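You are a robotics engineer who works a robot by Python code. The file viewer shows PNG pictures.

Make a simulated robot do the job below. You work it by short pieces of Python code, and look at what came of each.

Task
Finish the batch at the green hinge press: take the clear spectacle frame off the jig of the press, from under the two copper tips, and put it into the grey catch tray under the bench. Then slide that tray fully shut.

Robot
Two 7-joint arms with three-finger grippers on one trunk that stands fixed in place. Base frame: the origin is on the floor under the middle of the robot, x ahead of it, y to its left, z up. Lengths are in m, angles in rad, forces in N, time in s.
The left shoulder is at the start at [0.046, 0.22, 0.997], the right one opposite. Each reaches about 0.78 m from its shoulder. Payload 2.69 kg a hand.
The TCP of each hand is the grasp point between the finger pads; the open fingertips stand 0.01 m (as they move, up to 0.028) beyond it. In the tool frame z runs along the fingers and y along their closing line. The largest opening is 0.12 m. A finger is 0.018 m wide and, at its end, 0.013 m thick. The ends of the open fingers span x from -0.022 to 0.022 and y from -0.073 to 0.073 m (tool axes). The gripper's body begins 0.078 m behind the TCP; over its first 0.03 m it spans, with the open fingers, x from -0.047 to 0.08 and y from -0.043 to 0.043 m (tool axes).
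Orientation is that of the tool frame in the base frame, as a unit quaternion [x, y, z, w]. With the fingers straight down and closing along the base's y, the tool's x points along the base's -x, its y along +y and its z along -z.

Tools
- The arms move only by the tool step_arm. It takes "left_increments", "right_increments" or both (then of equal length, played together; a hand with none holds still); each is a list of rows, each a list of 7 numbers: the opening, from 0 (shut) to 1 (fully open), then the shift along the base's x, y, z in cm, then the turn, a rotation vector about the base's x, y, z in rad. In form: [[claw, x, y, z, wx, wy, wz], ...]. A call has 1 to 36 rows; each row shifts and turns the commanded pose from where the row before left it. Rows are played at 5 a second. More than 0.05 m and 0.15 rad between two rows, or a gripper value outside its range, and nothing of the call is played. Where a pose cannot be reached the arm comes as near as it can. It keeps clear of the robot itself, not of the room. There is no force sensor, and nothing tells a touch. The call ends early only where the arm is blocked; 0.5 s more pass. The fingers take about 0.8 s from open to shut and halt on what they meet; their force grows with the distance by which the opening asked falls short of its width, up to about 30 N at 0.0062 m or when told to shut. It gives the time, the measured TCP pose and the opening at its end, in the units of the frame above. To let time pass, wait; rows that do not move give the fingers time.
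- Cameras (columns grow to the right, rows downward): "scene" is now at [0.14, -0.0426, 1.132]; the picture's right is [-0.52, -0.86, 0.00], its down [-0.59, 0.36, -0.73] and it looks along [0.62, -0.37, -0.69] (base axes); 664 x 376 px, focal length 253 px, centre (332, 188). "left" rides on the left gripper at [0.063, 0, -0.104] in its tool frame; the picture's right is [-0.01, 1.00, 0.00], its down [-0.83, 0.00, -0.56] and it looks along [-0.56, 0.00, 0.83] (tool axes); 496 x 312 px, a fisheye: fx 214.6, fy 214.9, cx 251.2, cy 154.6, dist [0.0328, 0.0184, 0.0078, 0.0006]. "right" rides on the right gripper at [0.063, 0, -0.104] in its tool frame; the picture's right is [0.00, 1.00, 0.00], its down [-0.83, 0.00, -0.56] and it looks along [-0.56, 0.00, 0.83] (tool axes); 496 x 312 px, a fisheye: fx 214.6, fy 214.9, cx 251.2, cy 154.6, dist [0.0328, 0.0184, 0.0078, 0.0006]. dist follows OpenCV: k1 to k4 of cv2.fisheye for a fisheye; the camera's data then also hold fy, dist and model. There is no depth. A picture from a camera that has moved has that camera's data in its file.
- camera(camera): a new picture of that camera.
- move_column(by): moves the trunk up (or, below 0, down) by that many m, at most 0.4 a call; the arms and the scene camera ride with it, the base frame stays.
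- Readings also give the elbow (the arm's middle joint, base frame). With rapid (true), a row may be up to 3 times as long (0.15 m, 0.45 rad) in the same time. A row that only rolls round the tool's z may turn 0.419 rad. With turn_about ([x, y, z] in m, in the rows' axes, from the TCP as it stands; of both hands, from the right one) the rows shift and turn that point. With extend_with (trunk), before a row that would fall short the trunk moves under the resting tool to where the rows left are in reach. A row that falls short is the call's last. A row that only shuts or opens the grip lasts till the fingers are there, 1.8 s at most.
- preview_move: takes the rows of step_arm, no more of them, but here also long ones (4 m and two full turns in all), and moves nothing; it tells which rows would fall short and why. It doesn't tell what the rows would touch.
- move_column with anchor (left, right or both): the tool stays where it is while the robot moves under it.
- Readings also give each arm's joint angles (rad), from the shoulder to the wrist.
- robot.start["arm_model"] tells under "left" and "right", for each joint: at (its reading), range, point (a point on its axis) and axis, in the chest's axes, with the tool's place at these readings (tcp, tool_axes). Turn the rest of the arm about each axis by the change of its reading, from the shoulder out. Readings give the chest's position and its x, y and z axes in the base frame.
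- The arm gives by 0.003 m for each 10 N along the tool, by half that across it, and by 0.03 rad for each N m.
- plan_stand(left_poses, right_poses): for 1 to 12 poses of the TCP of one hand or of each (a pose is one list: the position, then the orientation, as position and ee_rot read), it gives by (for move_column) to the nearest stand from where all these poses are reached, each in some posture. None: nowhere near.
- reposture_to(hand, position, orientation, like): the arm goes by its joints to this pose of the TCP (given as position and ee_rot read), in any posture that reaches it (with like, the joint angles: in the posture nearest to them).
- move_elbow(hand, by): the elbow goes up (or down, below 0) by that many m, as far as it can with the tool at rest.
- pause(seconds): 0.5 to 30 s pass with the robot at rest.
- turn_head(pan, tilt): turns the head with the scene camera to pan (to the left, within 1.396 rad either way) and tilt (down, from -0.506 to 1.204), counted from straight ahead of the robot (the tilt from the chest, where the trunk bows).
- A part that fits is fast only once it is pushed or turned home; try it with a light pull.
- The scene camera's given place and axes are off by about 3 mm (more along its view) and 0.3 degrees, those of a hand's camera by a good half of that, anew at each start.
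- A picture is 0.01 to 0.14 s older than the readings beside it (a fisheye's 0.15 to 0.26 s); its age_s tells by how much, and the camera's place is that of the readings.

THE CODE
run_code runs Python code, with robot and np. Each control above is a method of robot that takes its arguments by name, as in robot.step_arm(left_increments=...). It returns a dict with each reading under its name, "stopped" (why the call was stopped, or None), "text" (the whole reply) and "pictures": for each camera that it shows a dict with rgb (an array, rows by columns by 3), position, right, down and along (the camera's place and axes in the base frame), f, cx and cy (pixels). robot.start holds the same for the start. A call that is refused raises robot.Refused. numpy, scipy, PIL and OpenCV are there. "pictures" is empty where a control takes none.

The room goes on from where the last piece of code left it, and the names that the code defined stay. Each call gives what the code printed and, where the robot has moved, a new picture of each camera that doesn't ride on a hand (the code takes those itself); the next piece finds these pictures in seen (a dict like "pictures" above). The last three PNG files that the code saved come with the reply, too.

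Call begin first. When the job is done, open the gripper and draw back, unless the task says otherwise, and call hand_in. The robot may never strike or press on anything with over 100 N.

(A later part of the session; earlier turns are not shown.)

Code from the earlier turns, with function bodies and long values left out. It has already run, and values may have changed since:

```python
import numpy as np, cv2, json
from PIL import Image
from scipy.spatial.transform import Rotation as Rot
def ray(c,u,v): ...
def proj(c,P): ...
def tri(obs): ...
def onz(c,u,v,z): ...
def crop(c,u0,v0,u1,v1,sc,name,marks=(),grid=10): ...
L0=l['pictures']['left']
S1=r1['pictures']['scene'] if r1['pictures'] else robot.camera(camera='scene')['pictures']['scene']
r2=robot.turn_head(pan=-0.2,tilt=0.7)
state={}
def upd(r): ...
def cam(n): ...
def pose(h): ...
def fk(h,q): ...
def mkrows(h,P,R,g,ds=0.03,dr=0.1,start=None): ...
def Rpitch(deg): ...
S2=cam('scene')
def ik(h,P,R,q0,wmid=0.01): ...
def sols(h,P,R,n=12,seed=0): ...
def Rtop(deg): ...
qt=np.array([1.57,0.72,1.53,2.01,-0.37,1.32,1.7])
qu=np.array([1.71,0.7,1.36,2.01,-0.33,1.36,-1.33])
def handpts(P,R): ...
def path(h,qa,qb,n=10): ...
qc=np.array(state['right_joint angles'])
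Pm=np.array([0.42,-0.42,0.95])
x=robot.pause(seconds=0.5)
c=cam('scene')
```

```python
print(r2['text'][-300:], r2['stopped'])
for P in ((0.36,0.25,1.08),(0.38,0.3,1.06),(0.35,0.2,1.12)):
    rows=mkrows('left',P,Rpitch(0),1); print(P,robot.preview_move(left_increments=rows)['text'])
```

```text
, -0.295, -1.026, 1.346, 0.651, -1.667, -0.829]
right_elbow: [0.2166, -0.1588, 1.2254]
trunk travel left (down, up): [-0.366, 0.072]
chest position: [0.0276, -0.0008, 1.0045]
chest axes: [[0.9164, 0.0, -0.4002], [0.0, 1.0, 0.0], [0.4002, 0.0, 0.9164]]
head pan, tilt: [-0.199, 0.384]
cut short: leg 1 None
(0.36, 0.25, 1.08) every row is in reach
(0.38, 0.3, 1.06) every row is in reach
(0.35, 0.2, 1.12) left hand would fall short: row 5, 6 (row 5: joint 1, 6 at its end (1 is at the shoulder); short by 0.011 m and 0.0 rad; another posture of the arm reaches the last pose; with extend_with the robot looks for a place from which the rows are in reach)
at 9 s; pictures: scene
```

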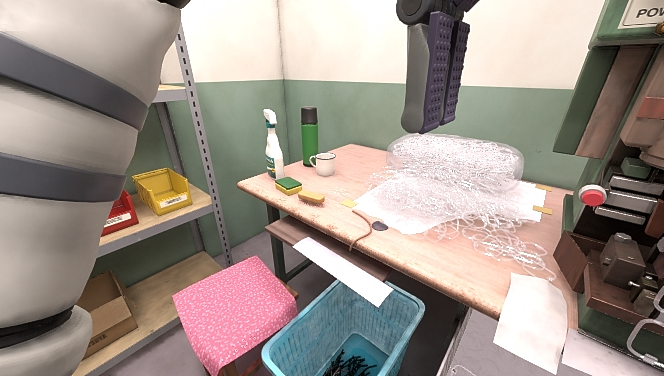

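```python
def short(x):
    t=x['text'].split('\n'); extra=[l for l in t if not l.startswith(('left_','right_','time_s','trunk travel','chest','head pan'))]
    print('t',x.get('time_s'),'stopped',x['stopped'],extra)
def go(h,P,R,g,ds=0.03,dr=0.1,check=True,**kw):
    rows=mkrows(h,P,R,g,ds,dr)
    if check:
        t=robot.preview_move(**{h+'_increments':rows})['text']
        if 'every row is in reach' not in t: print('NOT MOVED',t); return None
    x=robot.step_arm(**{h+'_increments':rows},**kw); upd(x); short(x)
    p,r=pose(h); print(h,p,'err',(p-P).round(4),np.round((r*R.inv()).magnitude(),3),'w',state[h+'_gripper_width'],'q',state[h+'_joint angles'])
    return x
go('left',np.array((0.33,0.07,1.11)),Rpitch(0),1)
go('left',np.array((0.38,0.3,1.06)),Rpitch(0),1)
x=robot.turn_head(pan=-0.25,tilt=0.6); upd(x); short(x); print(state['head pan, tilt'])
S3=cam('scene'); L1=cam('left')
Image.fromarray(L1['rgb']).resize((992,624),Image.LANCZOS).save('a.png')
```

```text
t 9.8 stopped None ["left joints allow a turn about the tool's z of: [4.189, -1.745]"]
left [0.3298 0.071  1.1103] err [-0.0002  0.001   0.0003] 0.003 w 0.1201 q [2.869, 0.346, 1.539, 1.41, -0.754, -1.932, 1.21]
t 11.9 stopped None ["left joints allow a turn about the tool's z of: [3.665, -2.269]"]
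left [0.379  0.2968 1.0611] err [-0.001  -0.0032  0.0011] 0.004 w 0.1201 q [2.866, 0.887, 1.3, 1.522, -1.019, -2.014, 0.688]
t 13.6 stopped None []
[-0.251, 0.602]
at 14 s; pictures: scene, a.png
```

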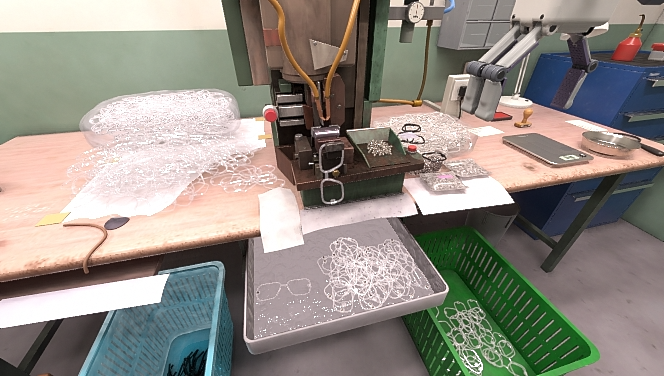

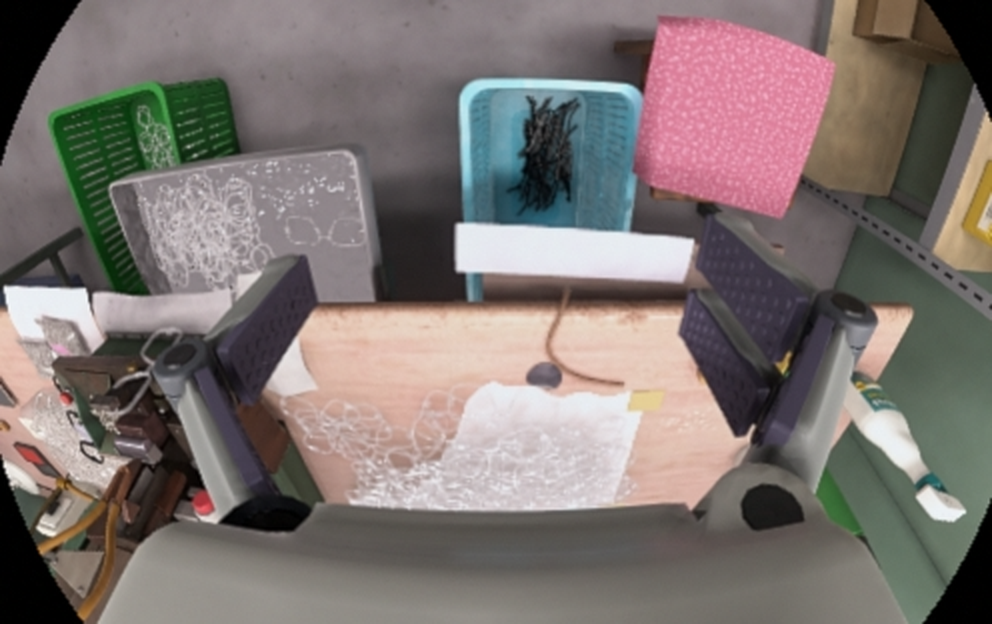

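```python
for P in ((0.33,-0.55,1.0),(0.28,-0.55,0.98),(0.36,-0.5,1.0)):
    rows=mkrows('right',P,Rpitch(0),1); print(P,robot.preview_move(right_increments=rows)['text'])
q1,ep,er,m=ik('right',np.array((0.33,-0.55,1.0)),Rpitch(0),qc,0.01); print(q1.round(2),ep,er,m)
for P,yaw,a in (((0.33,-0.58,0.9),-30,55),((0.38,-0.5,0.85),-20,60)):
    R=Rot.from_euler('z',yaw,degrees=True)*Rtop(a)
    q,ep,er,m=ik('right',np.array(P),R,qt,0.05); print(q.round(2),ep,er,m); path('right',q1,q)
```

```text
(0.33, -0.55, 1.0) every row is in reach
(0.28, -0.55, 0.98) every row is in reach
(0.36, -0.5, 1.0) every row is in reach
[ 2.66  0.15 -1.55  1.23  0.89 -1.67 -1.41] 2.4312340403662117e-06 1.287337942540616e-05 0.3062985437114851
[2.03 2.17 1.66 2.22 1.03 0.91 0.75] 9.259763625450043e-05 0.00028048003142964973 0.29499985447956156
0.0 tcp [ 0.33 -0.55  1.  ] z [ 0.  0. -1.] elb [ 0.27 -0.29  1.17] wr [ 0.33 -0.55  1.22] maxx 0.38 minz 0.98
0.1 tcp [ 0.33 -0.56  0.86] z [ 0.05  0.17 -0.98] elb [ 0.27 -0.34  1.14] wr [ 0.32 -0.6   1.07] maxx 0.37 minz 0.82
0.2 tcp [ 0.32 -0.53  0.74] z [ 0.13  0.32 -0.94] elb [ 0.26 -0.39  1.11] wr [ 0.3  -0.6   0.94] maxx 0.37 minz 0.69
0.3 tcp [ 0.33 -0.47  0.65] z [ 0.24  0.42 -0.88] elb [ 0.23 -0.43  1.07] wr [ 0.27 -0.57  0.84] maxx 0.39 minz 0.6
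0.4 tcp [ 0.34 -0.41  0.6 ] z [ 0.35  0.47 -0.81] elb [ 0.2  -0.46  1.04] wr [ 0.27 -0.51  0.78] maxx 0.42 minz 0.55
0.5 tcp [ 0.38 -0.37  0.6 ] z [ 0.48  0.46 -0.75] elb [ 0.17 -0.49  1.01] wr [ 0.27 -0.47  0.76] maxx 0.45 minz 0.55
0.6 tcp [ 0.41 -0.35  0.63] z [ 0.6  0.4 -0.7] elb [ 0.12 -0.5   0.99] wr [ 0.28 -0.44  0.78] maxx 0.48 minz 0.59
0.7 tcp [ 0.44 -0.38  0.68] z [ 0.7   0.28 -0.66] elb [ 0.07 -0.51  0.98] wr [ 0.28 -0.44  0.83] maxx 0.49 minz 0.65
0.8 tcp [ 0.44 -0.44  0.75] z [ 0.77  0.09 -0.64] elb [ 0.02 -0.51  0.98] wr [ 0.27 -0.46  0.89] maxx 0.47 minz 0.72
0.9 tcp [ 0.4  -0.51  0.82] z [ 0.78 -0.14 -0.61] elb [-0.04 -0.5   0.98] wr [ 0.23 -0.48  0.95] maxx 0.43 minz 0.8
1.0 tcp [ 0.33 -0.58  0.9 ] z [ 0.71 -0.41 -0.57] elb [-0.09 -0.48  0.99] wr [ 0.17 -0.49  1.03] maxx 0.38 minz 0.89
[1.91 2.04 1.46 2.35 0.54 0.73 1.17] 0.0001351190872118474 0.00038387767363587936 0.1599728402168279
0.0 tcp [ 0.33 -0.55  1.  ] z [ 0.  0. -1.] elb [ 0.27 -0.29  1.17] wr [ 0.33 -0.55  1.22] maxx 0.38 minz 0.98
0.1 tcp [ 0.31 -0.56  0.86] z [-0.02  0.17 -0.98] elb [ 0.27 -0.34  1.14] wr [ 0.32 -0.6   1.08] maxx 0.36 minz 0.83
0.2 tcp [ 0.29 -0.53  0.73] z [-0.01  0.33 -0.94] elb [ 0.26 -0.39  1.1 ] wr [ 0.29 -0.6   0.94] maxx 0.33 minz 0.7
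0.3 tcp [ 0.27 -0.46  0.64] z [ 0.03  0.46 -0.89] elb [ 0.24 -0.42  1.07] wr [ 0.26 -0.56  0.84] maxx 0.33 minz 0.6
0.4 tcp [ 0.27 -0.39  0.59] z [ 0.11  0.55 -0.83] elb [ 0.22 -0.45  1.04] wr [ 0.24 -0.51  0.77] maxx 0.34 minz 0.55
0.5 tcp [ 0.29 -0.33  0.58] z [ 0.23  0.59 -0.77] elb [ 0.18 -0.48  1.01] wr [ 0.24 -0.46  0.75] maxx 0.37 minz 0.55
0.6 tcp [ 0.33 -0.29  0.59] z [ 0.38  0.57 -0.73] elb [ 0.14 -0.5   0.99] wr [ 0.24 -0.42  0.75] maxx 0.4 minz 0.57
0.7 tcp [ 0.37 -0.3   0.63] z [ 0.54  0.47 -0.7 ] elb [ 0.09 -0.51  0.98] wr [ 0.25 -0.4   0.79] maxx 0.43 minz 0.61
0.8 tcp [ 0.4  -0.35  0.69] z [ 0.69  0.28 -0.66] elb [ 0.04 -0.51  0.98] wr [ 0.25 -0.41  0.84] maxx 0.45 minz 0.67
0.9 tcp [ 0.41 -0.42  0.76] z [ 0.8   0.02 -0.61] elb [-0.01 -0.51  0.99] wr [ 0.23 -0.42  0.9 ] maxx 0.43 minz 0.75
1.0 tcp [ 0.38 -0.5   0.85] z [ 0.81 -0.3  -0.5 ] elb [-0.06 -0.49  1.  ] wr [ 0.2  -0.43  0.96] maxx 0.42 minz 0.84
at 14 s; pictures: scene
```

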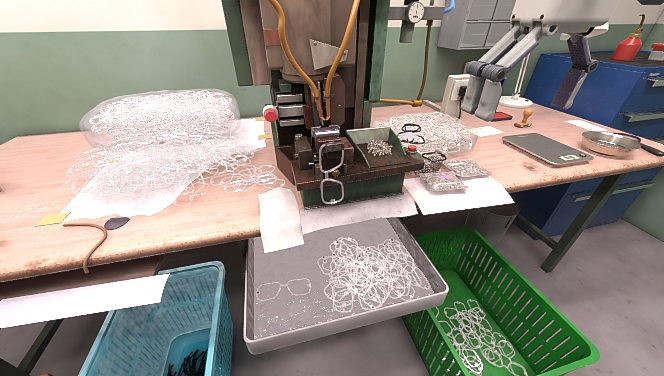

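```python
go('right',np.array((0.29,-0.56,0.99)),Rpitch(0),1)
R=Rot.from_euler('z',-35,degrees=True)*Rtop(55); P=np.array((0.29,-0.62,0.9))
q,ep,er,m=ik('right',P,R,np.array([2.03,2.17,1.66,2.22,1.03,0.91,0.75]),0.05); print(q.round(2),ep,er,m)
try:
    x=robot.reposture_to(hand='right',position=P.tolist(),orientation=R.as_quat().tolist(),like=q.tolist()); upd(x); print(x['text'])
except robot.Refused as e: print('refused',e)
```

```text
t 15.8 stopped None ["right joints allow a turn about the tool's z of: [4.712, -1.571]"]
right [ 0.29   -0.5618  0.9905] err [ 0.     -0.0018  0.0005] 0.004 w 0.1198 q [2.742, 0.164, -1.522, 1.36, 0.803, -1.573, -1.503]
[2.04 2.27 1.66 2.16 1.08 0.88 0.67] 9.668161980879105e-05 0.000283699589088529 0.2959582074578062
time_s: 22.6
left_position: [0.3794, 0.2963, 1.0606]
left_ee_rot: [0.003, 1.0, -0.001, -0.001]
left_gripper_width: 0.1201
left_joint angles: [2.883, 0.88, 1.278, 1.52, -1.012, -2.009, 0.674]
left_elbow: [0.1803, 0.4264, 1.1509]
right_position: [0.2895, -0.6197, 0.8999]
right_ee_rot: [0.845, -0.268, 0.441, 0.14]
right_gripper_width: 0.1198
right_joint angles: [2.058, 2.271, 1.653, 2.169, 1.065, 0.894, 0.674]
right_elbow: [-0.1201, -0.4603, 0.9859]
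trunk travel left (down, up): [-0.366, 0.072]
chest position: [0.0272, -0.0011, 1.003]
chest axes: [[0.9163, 0.0, -0.4006], [0.0, 1.0, 0.0], [0.4006, 0.0, 0.9163]]
head pan, tilt: [-0.251, 0.602]
at 23 s; pictures: scene
```

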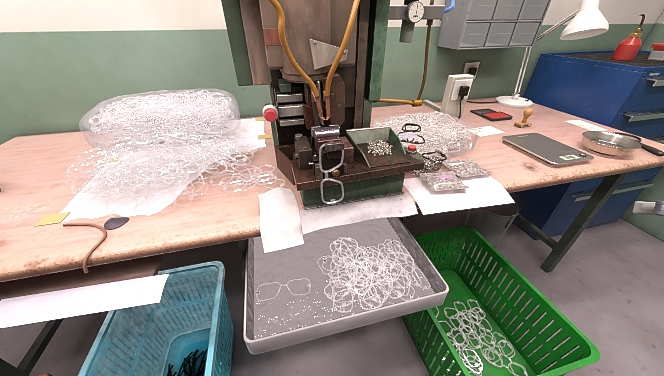

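```python
def Ry(yaw,pitch): return Rot.from_euler('z',yaw,degrees=True)*Rtop(pitch)
go('right',np.array((0.42,-0.42,0.85)),Ry(0,75),1)
go('right',np.array((0.48,-0.25,0.87)),Ry(35,90),1)
R1=cam('right'); Image.fromarray(R1['rgb']).resize((1488,936),Image.LANCZOS).save('a.png')
```

```text
t 25.0 stopped None ["right joints allow a turn about the tool's z of: [2.793, -6.109]"]
right [ 0.4202 -0.4211  0.8506] err [ 0.0002 -0.0011  0.0006] 0.003 w 0.1198 q [2.512, 2.096, 0.864, 2.335, 0.372, 0.424, 0.894]
t 28.0 stopped None ["right joints allow a turn about the tool's z of: [0.0, -5.934]"]
right [ 0.4792 -0.2495  0.8706] err [-0.0008  0.0005  0.0006] 0.004 w 0.1198 q [2.56, 1.456, 0.487, 2.133, -1.613, 0.473, 2.964]
at 28 s; pictures: scene, a.png
```

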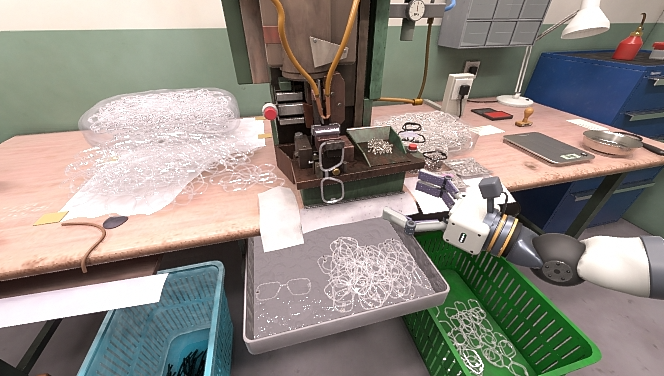

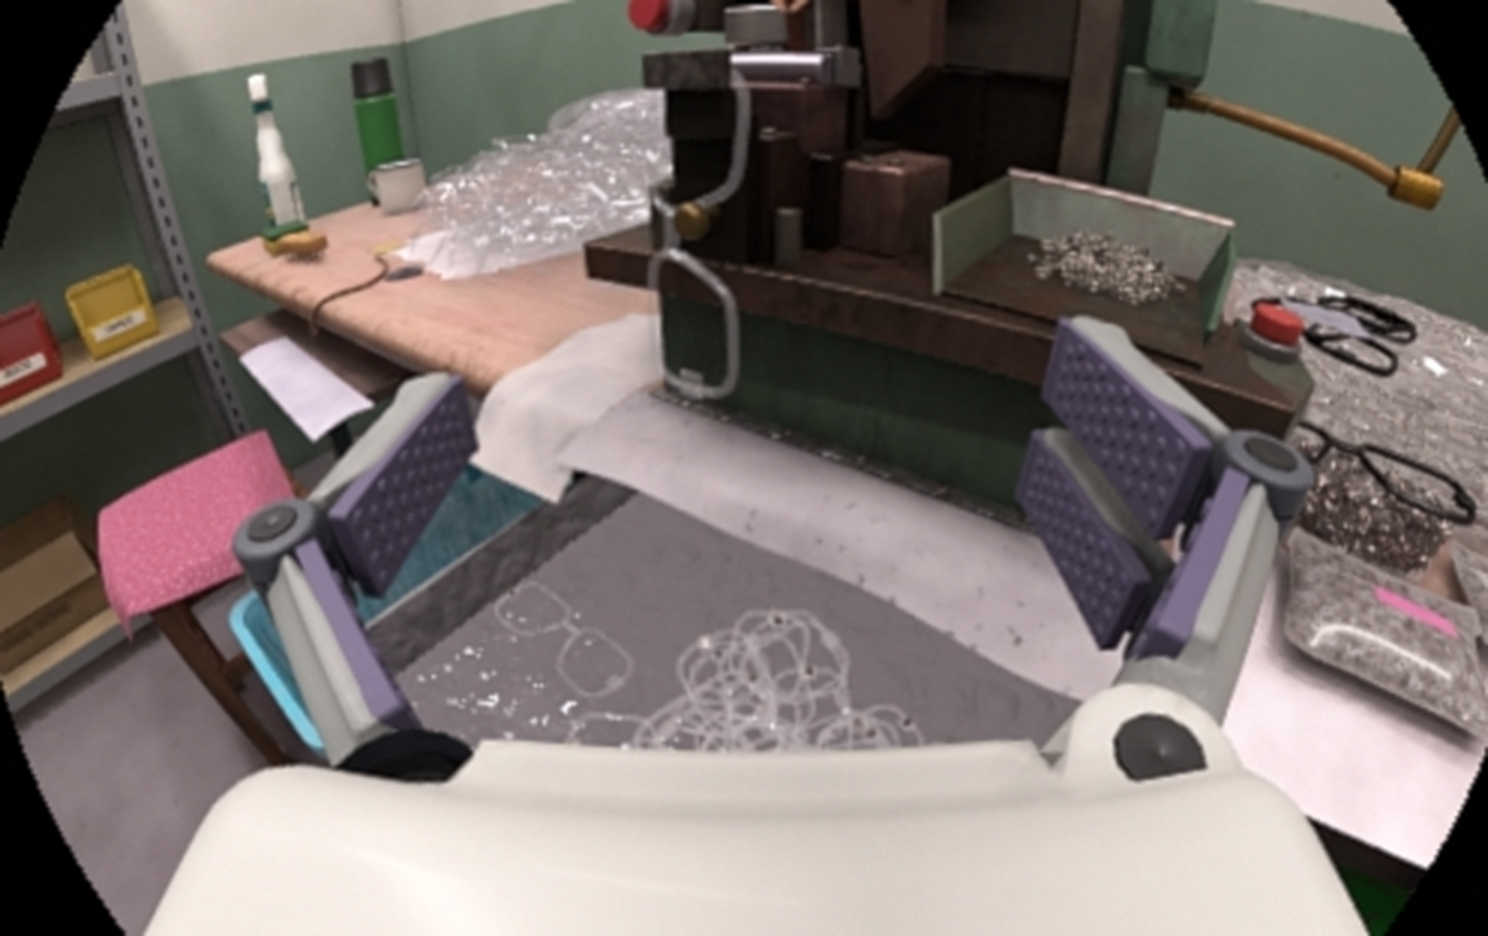

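```python
S4=cam('scene')
crop(R1,180,0,300,140,7,'a.png')
crop(S4,290,110,375,215,9,'b.png')
```

```text
at 28 s; pictures: a.png, b.png
```

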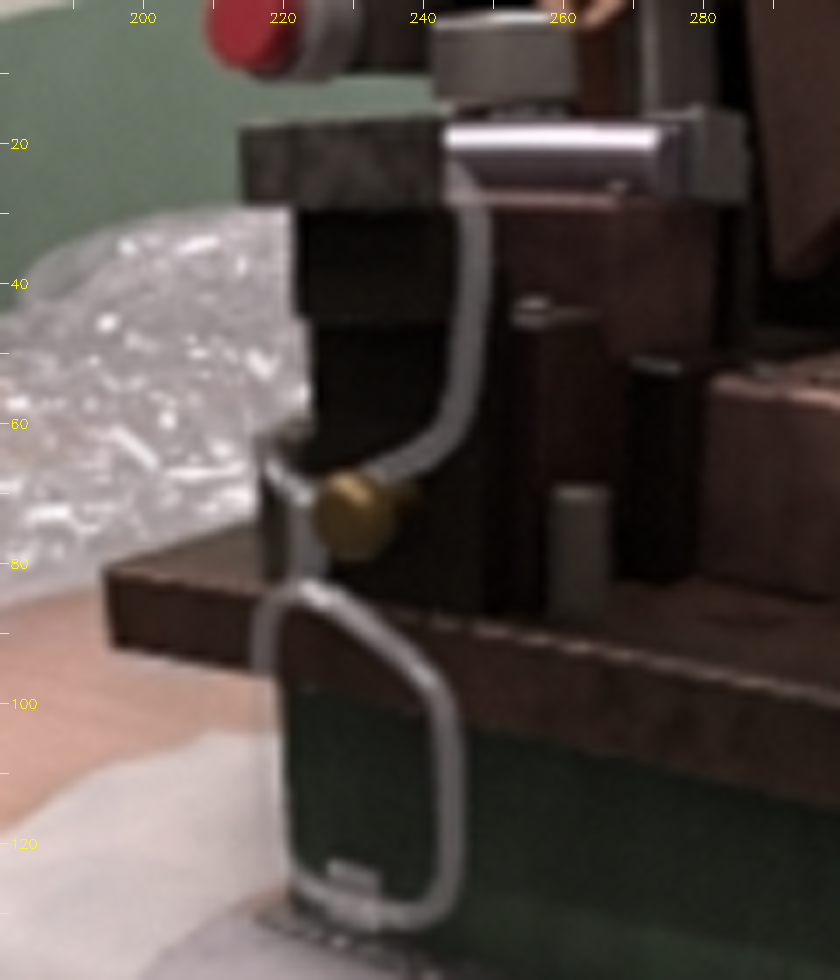

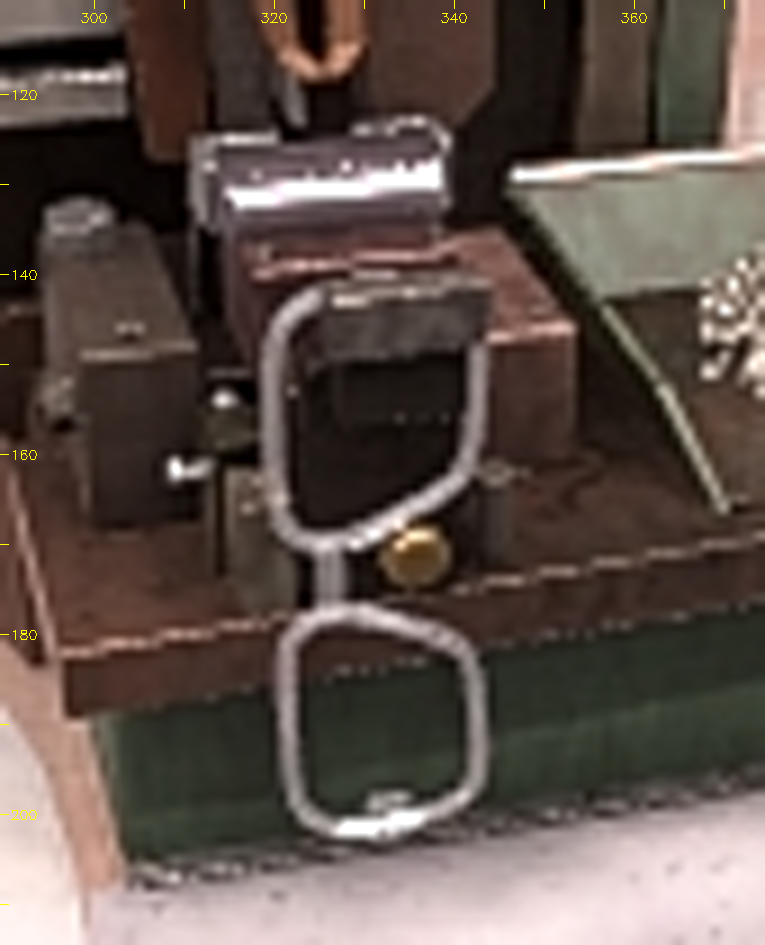

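```python
pts={'bottom hinge':[(S4,332.5,200.5),(R1,230,129),(L0,188,177)],
'bridge':[(S4,326,173.5),(R1,223.5,77),(L0,187,195.5)],
'brass':[(S4,335.5,171.5),(R1,229.5,73.5),(L0,179,196)],
'lip TL':[(S4,324.8,143),(R1,214,17.5)],
'lip BL':[(S4,325,149.7),(R1,214.5,28.5)],
'lip BR':[(S4,343,147.5),(R1,238,29)],
'pressL corner':[(S4,296.5,182.5),(R1,194.5,81.5),(L0,213,193.5)],
'pressL corner low':[(S4,297,189),(R1,195.5,92)],
'peg top':[(S4,344.5,161.5),(R1,262.5,69.5)],
}
for k,o in pts.items():
    P,e=tri(o); print(k,P.round(4),e); print('   2v',tri(o[:2])[0].round(4),tri(o[:2])[1])
```

```text
bottom hinge [ 0.5912 -0.1377  0.8002] [array([ 1.3, -0.5]), array([-0.2,  0.1]), array([ 1. , -0.1])]
   2v [ 0.5939 -0.1354  0.7979] [array([-0. , -0.3]), array([-0.2,  0.4])]
bridge [ 0.596  -0.1251  0.8693] [array([ 1.5, -0.5]), array([-0.6,  0.4]), array([1.1, 0.1])]
   2v [ 0.599  -0.1227  0.868 ] [array([ 0.1, -0.5]), array([-0.4,  0.7])]
brass [ 0.5882 -0.1429  0.8775] [array([ 1.3, -1.1]), array([-0.1,  0.3]), array([ 1.1, -0.5])]
   2v [ 0.5897 -0.1408  0.876 ] [array([ 0.1, -0.7]), array([-0.6,  1.1])]
lip TL [ 0.5884 -0.1194  0.943 ] [array([ 0.3, -1. ]), array([-0.8,  1.5])]
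   2v [ 0.5884 -0.1194  0.943 ] [array([ 0.3, -1. ]), array([-0.8,  1.5])]
lip BL [ 0.5883 -0.1196  0.9295] [array([ 0.3, -1.2]), array([-0.9,  1.7])]
   2v [ 0.5883 -0.1196  0.9295] [array([ 0.3, -1.2]), array([-0.9,  1.7])]
lip BR [ 0.5883 -0.1555  0.929 ] [array([ 0.3, -0.8]), array([-0.7,  1.3])]
   2v [ 0.5883 -0.1555  0.929 ] [array([ 0.3, -0.8]), array([-0.7,  1.3])]
pressL corner [ 0.6012 -0.0613  0.854 ] [array([ 0.6, -0.5]), array([-0.3,  0.4]), array([0.5, 0. ])]
   2v [ 0.6023 -0.0601  0.8534] [array([ 0. , -0.4]), array([-0.3,  0.6])]
pressL corner low [ 0.6026 -0.0598  0.8366] [array([ 0. , -0.4]), array([-0.2,  0.5])]
   2v [ 0.6026 -0.0598  0.8366] [array([ 0. , -0.4]), array([-0.2,  0.5])]
peg top [ 0.6193 -0.169   0.8797] [array([ 0.1, -0.6]), array([-0.5,  0.9])]
   2v [ 0.6193 -0.169   0.8797] [array([ 0.1, -0.6]), array([-0.5,  0.9])]
at 28 s; pictures: none, as the robot has not moved
```

```python
x=robot.move_elbow(hand='right',by=-0.06); upd(x); short(x); print(state['right_joint angles'],state['right_elbow'])
go('right',np.array((0.51,-0.215,0.95)),Ry(38,90),1)
R2=cam('right'); Image.fromarray(R2['rgb']).resize((1488,936),Image.LANCZOS).save('a.png')
go('right',np.array((0.535,-0.137,0.93)),Ry(0,90),1)
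R3=cam('right'); Image.fromarray(R3['rgb']).resize((1488,936),Image.LANCZOS).save('b.png')
```

```text
t 30.5 stopped None ['right hand out of reach, approached as far as the arm can: row 1']
[1.134, 1.518, 2.007, 2.143, -1.689, 0.339, 2.99] [0.0834, -0.5103, 0.9645]
t 31.8 stopped None ["right joints allow a turn about the tool's z of: [2.967, -5.934]"]
right [ 0.5108 -0.2135  0.9512] err [0.0008 0.0015 0.0012] 0.01 w 0.1198 q [1.497, 1.408, 1.944, 2.128, -1.093, 0.066, 2.539]
t 33.9 stopped None ["right joints allow a turn about the tool's z of: [2.269, -6.283]"]
right [ 0.5358 -0.1364  0.9285] err [ 0.0008  0.0006 -0.0015] 0.012 w 0.1198 q [1.937, 0.75, 1.379, 2.269, -0.18, 1.545, 1.716]
at 34 s; pictures: scene, a.png, b.png
```

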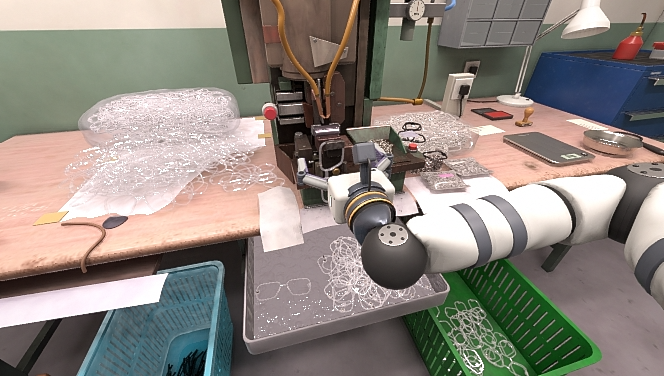

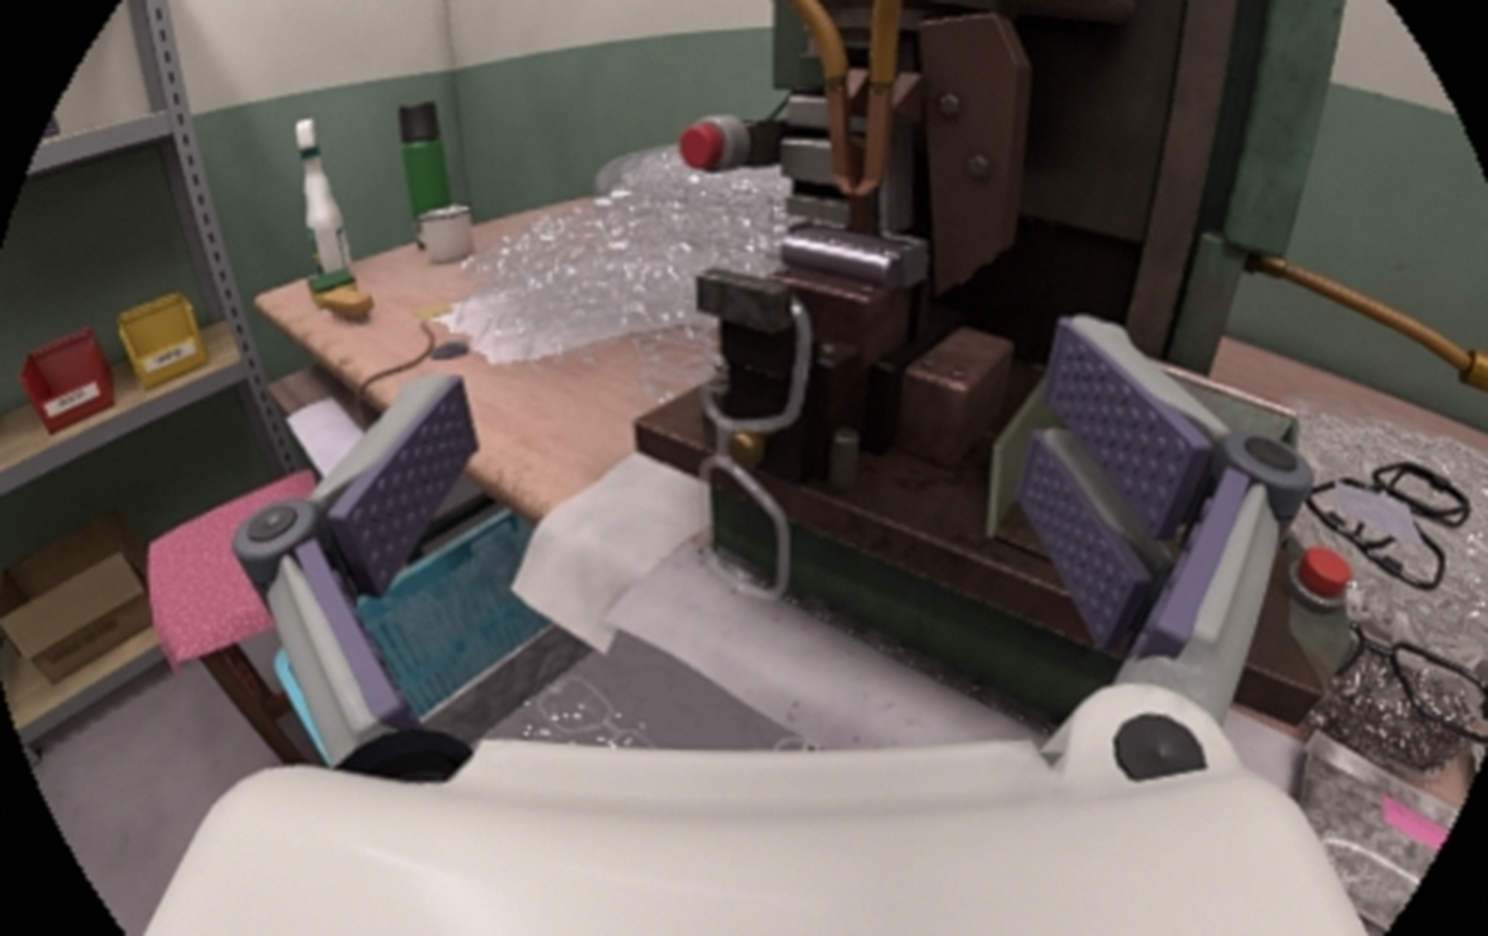

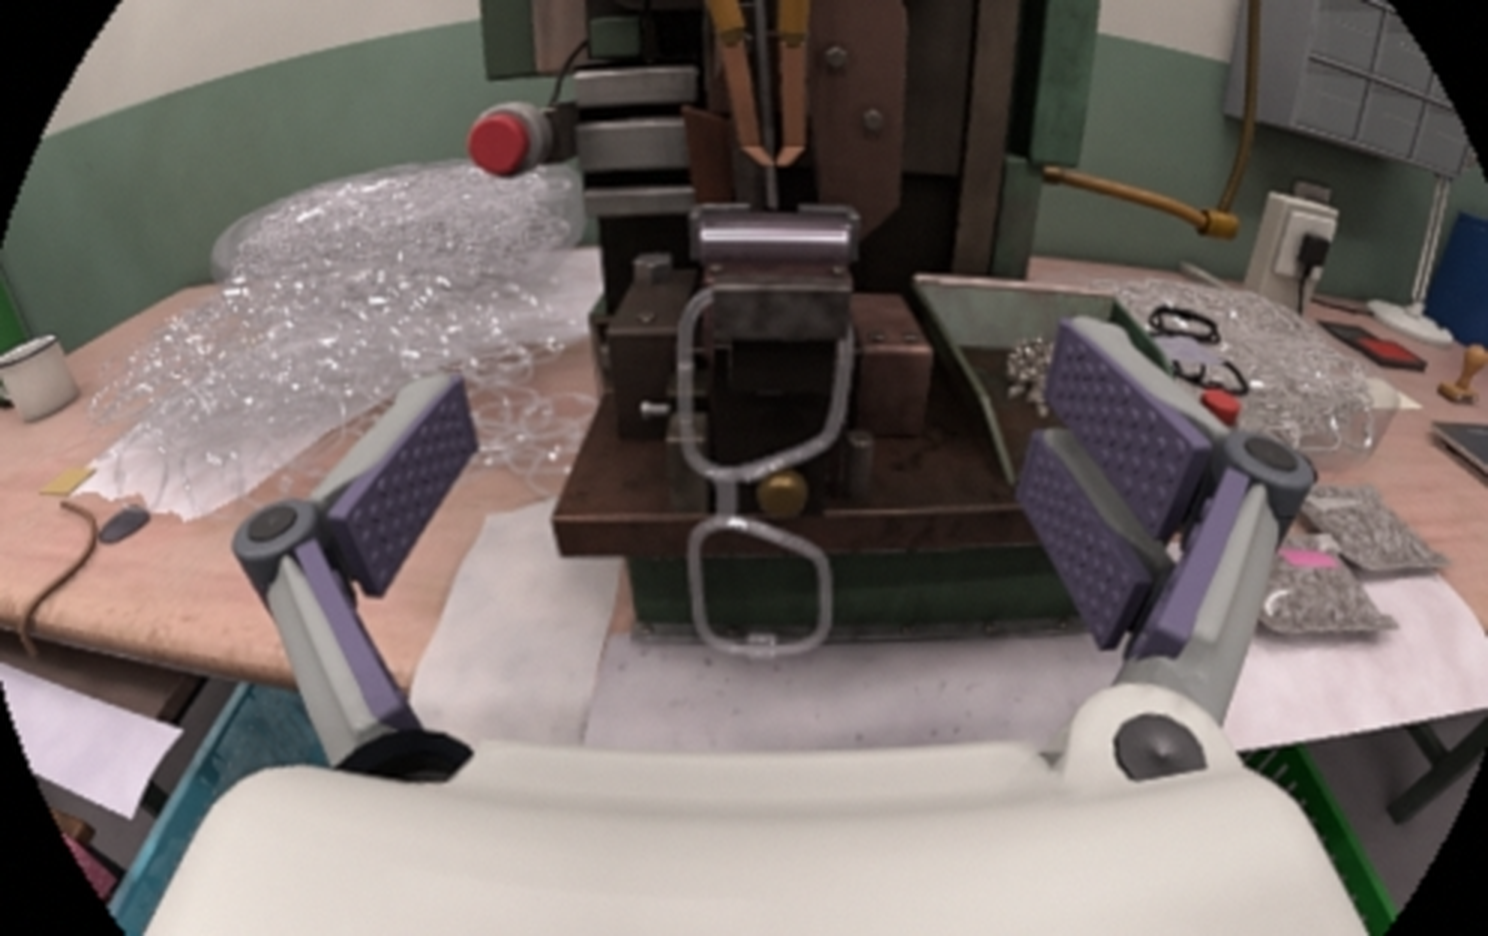

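```python
upd(robot.pause(seconds=0.5))
def avgcam(n,k=4):
    cs=[cam(n) for i in range(k)]; c=dict(cs[-1]); c['rgb']=np.mean([x['rgb'].astype(float) for x in cs],0).round().astype(np.uint8); return c
def gam(c,g=0.6):
    d=dict(c); d['rgb']=(255*(c['rgb']/255.)**g).astype(np.uint8); return d
R3=avgcam('right')
crop(gam(R3),205,75,305,230,7,'a.png')
crop(gam(R2),215,70,300,210,8,'b.png')
print(pose('right')[0],R3['position'])
```

```text
[ 0.5359 -0.1359  0.9288] [ 0.4314 -0.1362  0.9925]
at 34 s; pictures: scene, a.png, b.png
```

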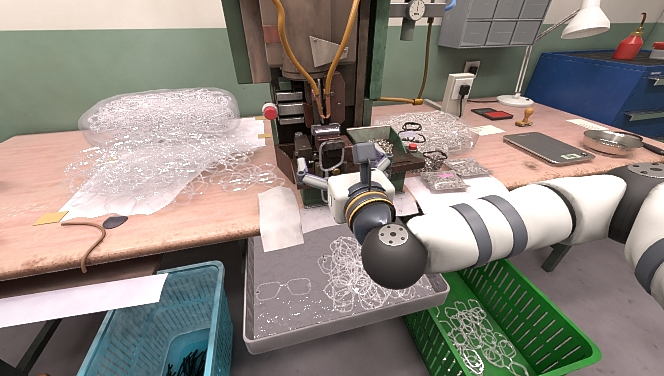

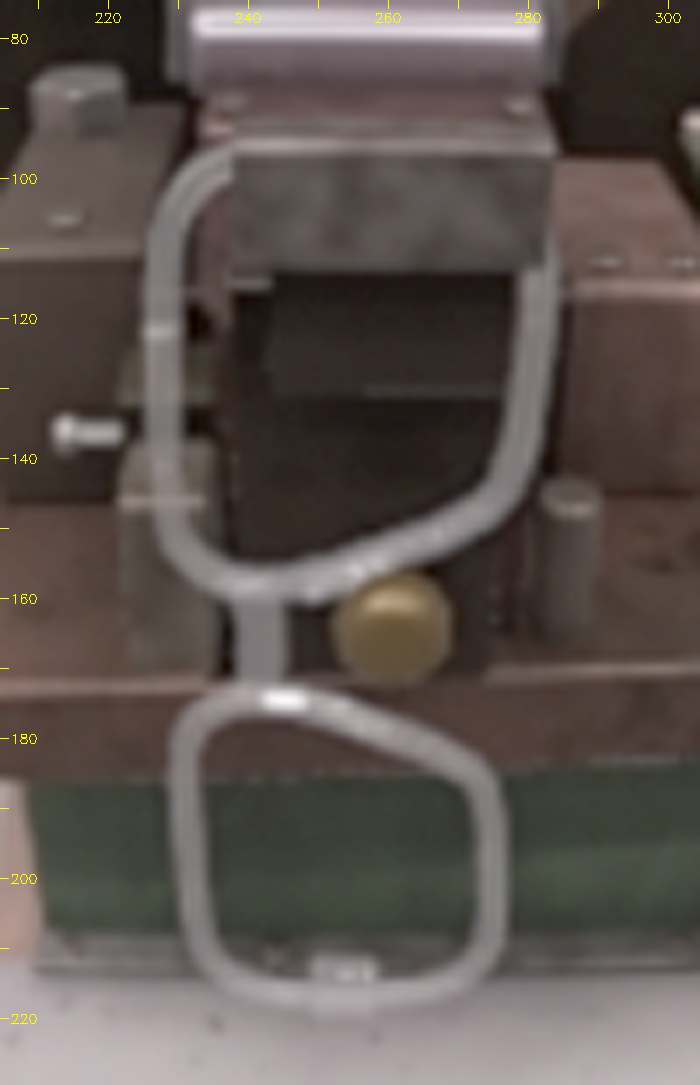

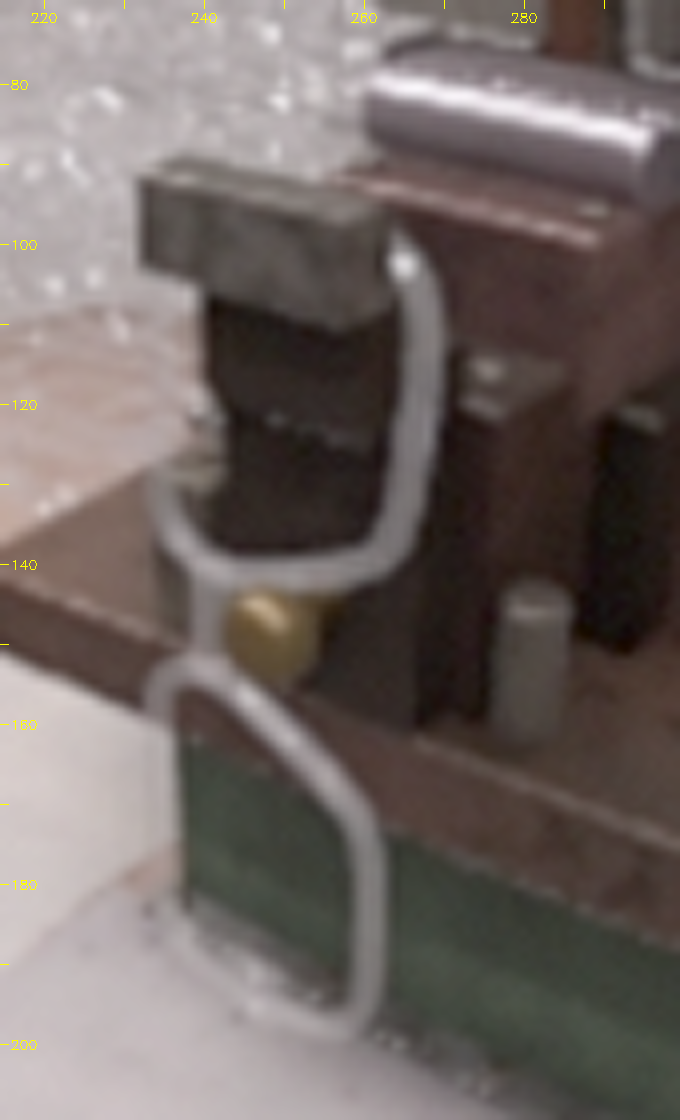

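```python
pts={'lipTL':[(R3,238,96),(R2,232.3,91.8),(R1,214,17.5)],
'lipTR':[(R3,283.5,96),(R2,257.5,96.5),(R1,238,16.5)],
'lipBL':[(R3,238,113.5),(R2,232.5,103),(R1,214.5,28.5)],
'lipBR':[(R3,282.5,112.7),(R2,257.3,110.5),(R1,238,29)],
'lipbackTR':[(R3,282,92),(R2,263.5,94),(R1,243,16.5)],
'bridge':[(R3,241.7,166),(R2,240,147),(R1,223.5,77)],
'brass':[(R3,260.7,164.3),(R2,248.5,149),(R1,229.5,73.5)],
'botrim':[(R3,253.7,216.7),(R2,246.5,195),(R1,230,129.5)],
'hinge':[(R3,253.7,213),(R2,247,191),(R1,230,124.5)],
'tableTL':[(R3,185,173),(R2,212,141),(R1,194.5,81.5)],
'tableBL':[(R3,186.5,185.5),(R2,212.5,151),(R1,195.5,92)],
'peg':[(R3,286,145),(R2,281.5,144),(R1,262.5,69.5)],
'tips':[(R3,258,54),(R2,286,63)],
'block2 BL':[(R3,243.5,130.5),(R2,240.5,120),(R1,222,45)],
}
for k,o in pts.items():
    P,e=tri(o); print(k,P.round(4),e)
def onx(c,u,v,x):
    o,d=ray(c,u,v); return o+d*(x-o[0])/d[0]
out3=[(238,97),(232,101),(228,108),(227.5,122),(228,145),(232,154),(241,157.5),(255,156),(270,150),(277,144),(281,130),(282,113),(241.7,166),(245,174.5),(234,176),(231,182),(231.3,195),(233.5,210),(240,215.5),(253.7,216.7),(268,215),(274,209),(275,195),(273,186),(262,180)]
for u,v in out3: print((u,v),onx(R3,u,v,0.598).round(4))
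```

```text
lipTL [ 0.584  -0.1275  0.9448] [array([-0.6, -4.1]), array([-1.9,  3.3]), array([ 1.5, -0.4])]
lipTR [ 0.5847 -0.1608  0.9452] [array([-1.1, -4.5]), array([-1.3,  4.7]), array([ 1.1, -1.1])]
lipBL [ 0.5838 -0.1274  0.9317] [array([-0.5, -5.1]), array([-1.8,  3.7]), array([ 1.2, -0.1])]
lipBR [ 0.5843 -0.1611  0.9315] [array([-0.9, -3.9]), array([-1.4,  4. ]), array([ 1.1, -0.9])]
lipbackTR [ 0.5938 -0.1609  0.9455] [array([-1. , -4.3]), array([-1.6,  4.6]), array([ 1.4, -1.1])]
bridge [ 0.5948 -0.1283  0.8718] [array([-0.9, -2.4]), array([-0.8,  2.9]), array([ 0.6, -1. ])]
brass [ 0.5877 -0.146   0.8794] [array([-0.7, -2.8]), array([-2.,  3.]), array([ 1.6, -0.9])]
botrim [ 0.5902 -0.1409  0.8019] [array([-0.5, -1.4]), array([-1.3,  1.8]), array([ 1.1, -0.7])]
hinge [ 0.5906 -0.141   0.809 ] [array([-0.4, -2. ]), array([-1.7,  2. ]), array([ 1.1, -0.5])]
tableTL [ 0.5986 -0.0694  0.858 ] [array([-1. , -1.1]), array([-1.5,  2. ]), array([ 1.7, -1.1])]
tableBL [ 0.5988 -0.0682  0.8408] [array([-0.6, -1.2]), array([-1.3,  1.6]), array([ 1.3, -0.7])]
peg [ 0.6167 -0.1729  0.8827] [array([-0.6, -3. ]), array([-1.7,  3.2]), array([ 1.1, -0.7])]
tips [ 0.6658 -0.145   0.9664] [array([-0.3, -4.1]), array([-0.2,  3.5])]
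block2 BL [ 0.5918 -0.1313  0.9114] [array([-0.2, -3.1]), array([-1.8,  2.2]), array([ 1.3, -0.1])]
(238, 97) [ 0.598  -0.1272  0.936 ]
(232, 101) [ 0.598  -0.1222  0.9326]
(228, 108) [ 0.598  -0.1187  0.9264]
(227.5, 122) [ 0.598  -0.1177  0.9136]
(228, 145) [ 0.598  -0.117   0.8904]
(232, 154) [ 0.598  -0.1202  0.8805]
(241, 157.5) [ 0.598  -0.1286  0.8766]
(255, 156) [ 0.598  -0.1418  0.8783]
(270, 150) [ 0.598  -0.1556  0.885 ]
(277, 144) [ 0.598  -0.1617  0.8916]
(281, 130) [ 0.598  -0.1642  0.906 ]
(282, 113) [ 0.598  -0.1639  0.9222]
(241.7, 166) [ 0.598  -0.129   0.8665]
(245, 174.5) [ 0.598  -0.1321  0.8558]
(234, 176) [ 0.598  -0.121   0.8538]
(231, 182) [ 0.598  -0.1175  0.8457]
(231.3, 195) [ 0.598  -0.1169  0.8268]
(233.5, 210) [ 0.598  -0.1181  0.8021]
(240, 215.5) [ 0.598  -0.1254  0.7921]
(253.7, 216.7) [ 0.598  -0.1418  0.7899]
(268, 215) [ 0.598  -0.1588  0.7928]
(274, 209) [ 0.598  -0.1652  0.8036]
(275, 195) [ 0.598  -0.1645  0.8267]
(273, 186) [ 0.598  -0.1614  0.8401]
(262, 180) [ 0.598  -0.1495  0.8485]
at 34 s; pictures: none, as the robot has not moved
```

```python
V={}
def view(name,h,P,R,g=1):
    x=go(h,np.array(P),R,g)
    if x is None: return
    upd(robot.pause(seconds=0.8)); V[name]=avgcam(h,3); print(name,V[name]['position'])
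V['f']=R3
view('top','right',(0.545,-0.14,0.985),Ry(0,78))
view('low','right',(0.545,-0.14,0.86),Ry(0,100))
view('lft','right',(0.535,-0.105,0.90),Ry(-18,92))
view('rgt','right',(0.515,-0.205,0.905),Ry(42,92))
def around(c,P,w,h,sc,name,marks=(),g=0.6):
    u,v=proj(c,P); u0=int(np.clip(u-w/2,0,c['rgb'].shape[1]-w)); v0=int(np.clip(v-h/2,0,c['rgb'].shape[0]-h)); crop(gam(c,g),u0,v0,u0+w,v0+h,sc,name,marks)
def multi(cs,P,w,h,sc,name,marks=(),g=0.6):
    ims=[]
    for c in cs: around(c,P,w,h,sc,'_t.bmp',marks,g); ims.append(np.array(Image.open('_t.bmp')))
    Image.fromarray(np.hstack(ims)).save(name)
multi([V[k] for k in ('top','low') if k in V],(0.595,-0.14,0.88),110,200,6,'a.png')
multi([V[k] for k in ('lft','rgt') if k in V],(0.595,-0.14,0.88),110,180,6,'b.png')
```

```text
t 35.4 stopped None ["right joints allow a turn about the tool's z of: [2.269, -5.236]"]
right [ 0.5445 -0.1408  0.9852] err [-0.0005 -0.0008  0.0002] 0.008 w 0.1198 q [2.136, 0.78, 1.555, 2.241, 0.34, 1.461, 1.545]
top [ 0.4547 -0.1414  1.0684]
t 37.8 stopped None ["right joints allow a turn about the tool's z of: [1.92, -4.887]"]
right [ 0.5451 -0.1391  0.8603] err [0.0001 0.0009 0.0003] 0.004 w 0.1198 q [1.73, 0.696, 1.236, 2.056, -0.634, 1.532, 1.92]
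low [ 0.4299 -0.1407  0.9043]
t 39.9 stopped None ["right joints allow a turn about the tool's z of: [2.269, -5.934]"]
right [ 0.5354 -0.1063  0.8991] err [ 0.0004 -0.0013 -0.0009] 0.008 w 0.1198 q [1.758, 0.396, 1.459, 2.012, -0.281, 1.96, 1.648]
lft [ 0.4348 -0.0746  0.9596]
t 44.0 stopped None ["right joints allow a turn about the tool's z of: [0.0, -6.283]"]
right [ 0.5119 -0.2075  0.9069] err [-0.0031 -0.0025  0.0019] 0.043 w 0.1198 q [2.334, 1.304, 0.82, 2.065, -1.548, 0.44, 2.995]
rgt [ 0.4292 -0.2763  0.9675]
at 45 s; pictures: scene, a.png, b.png
```

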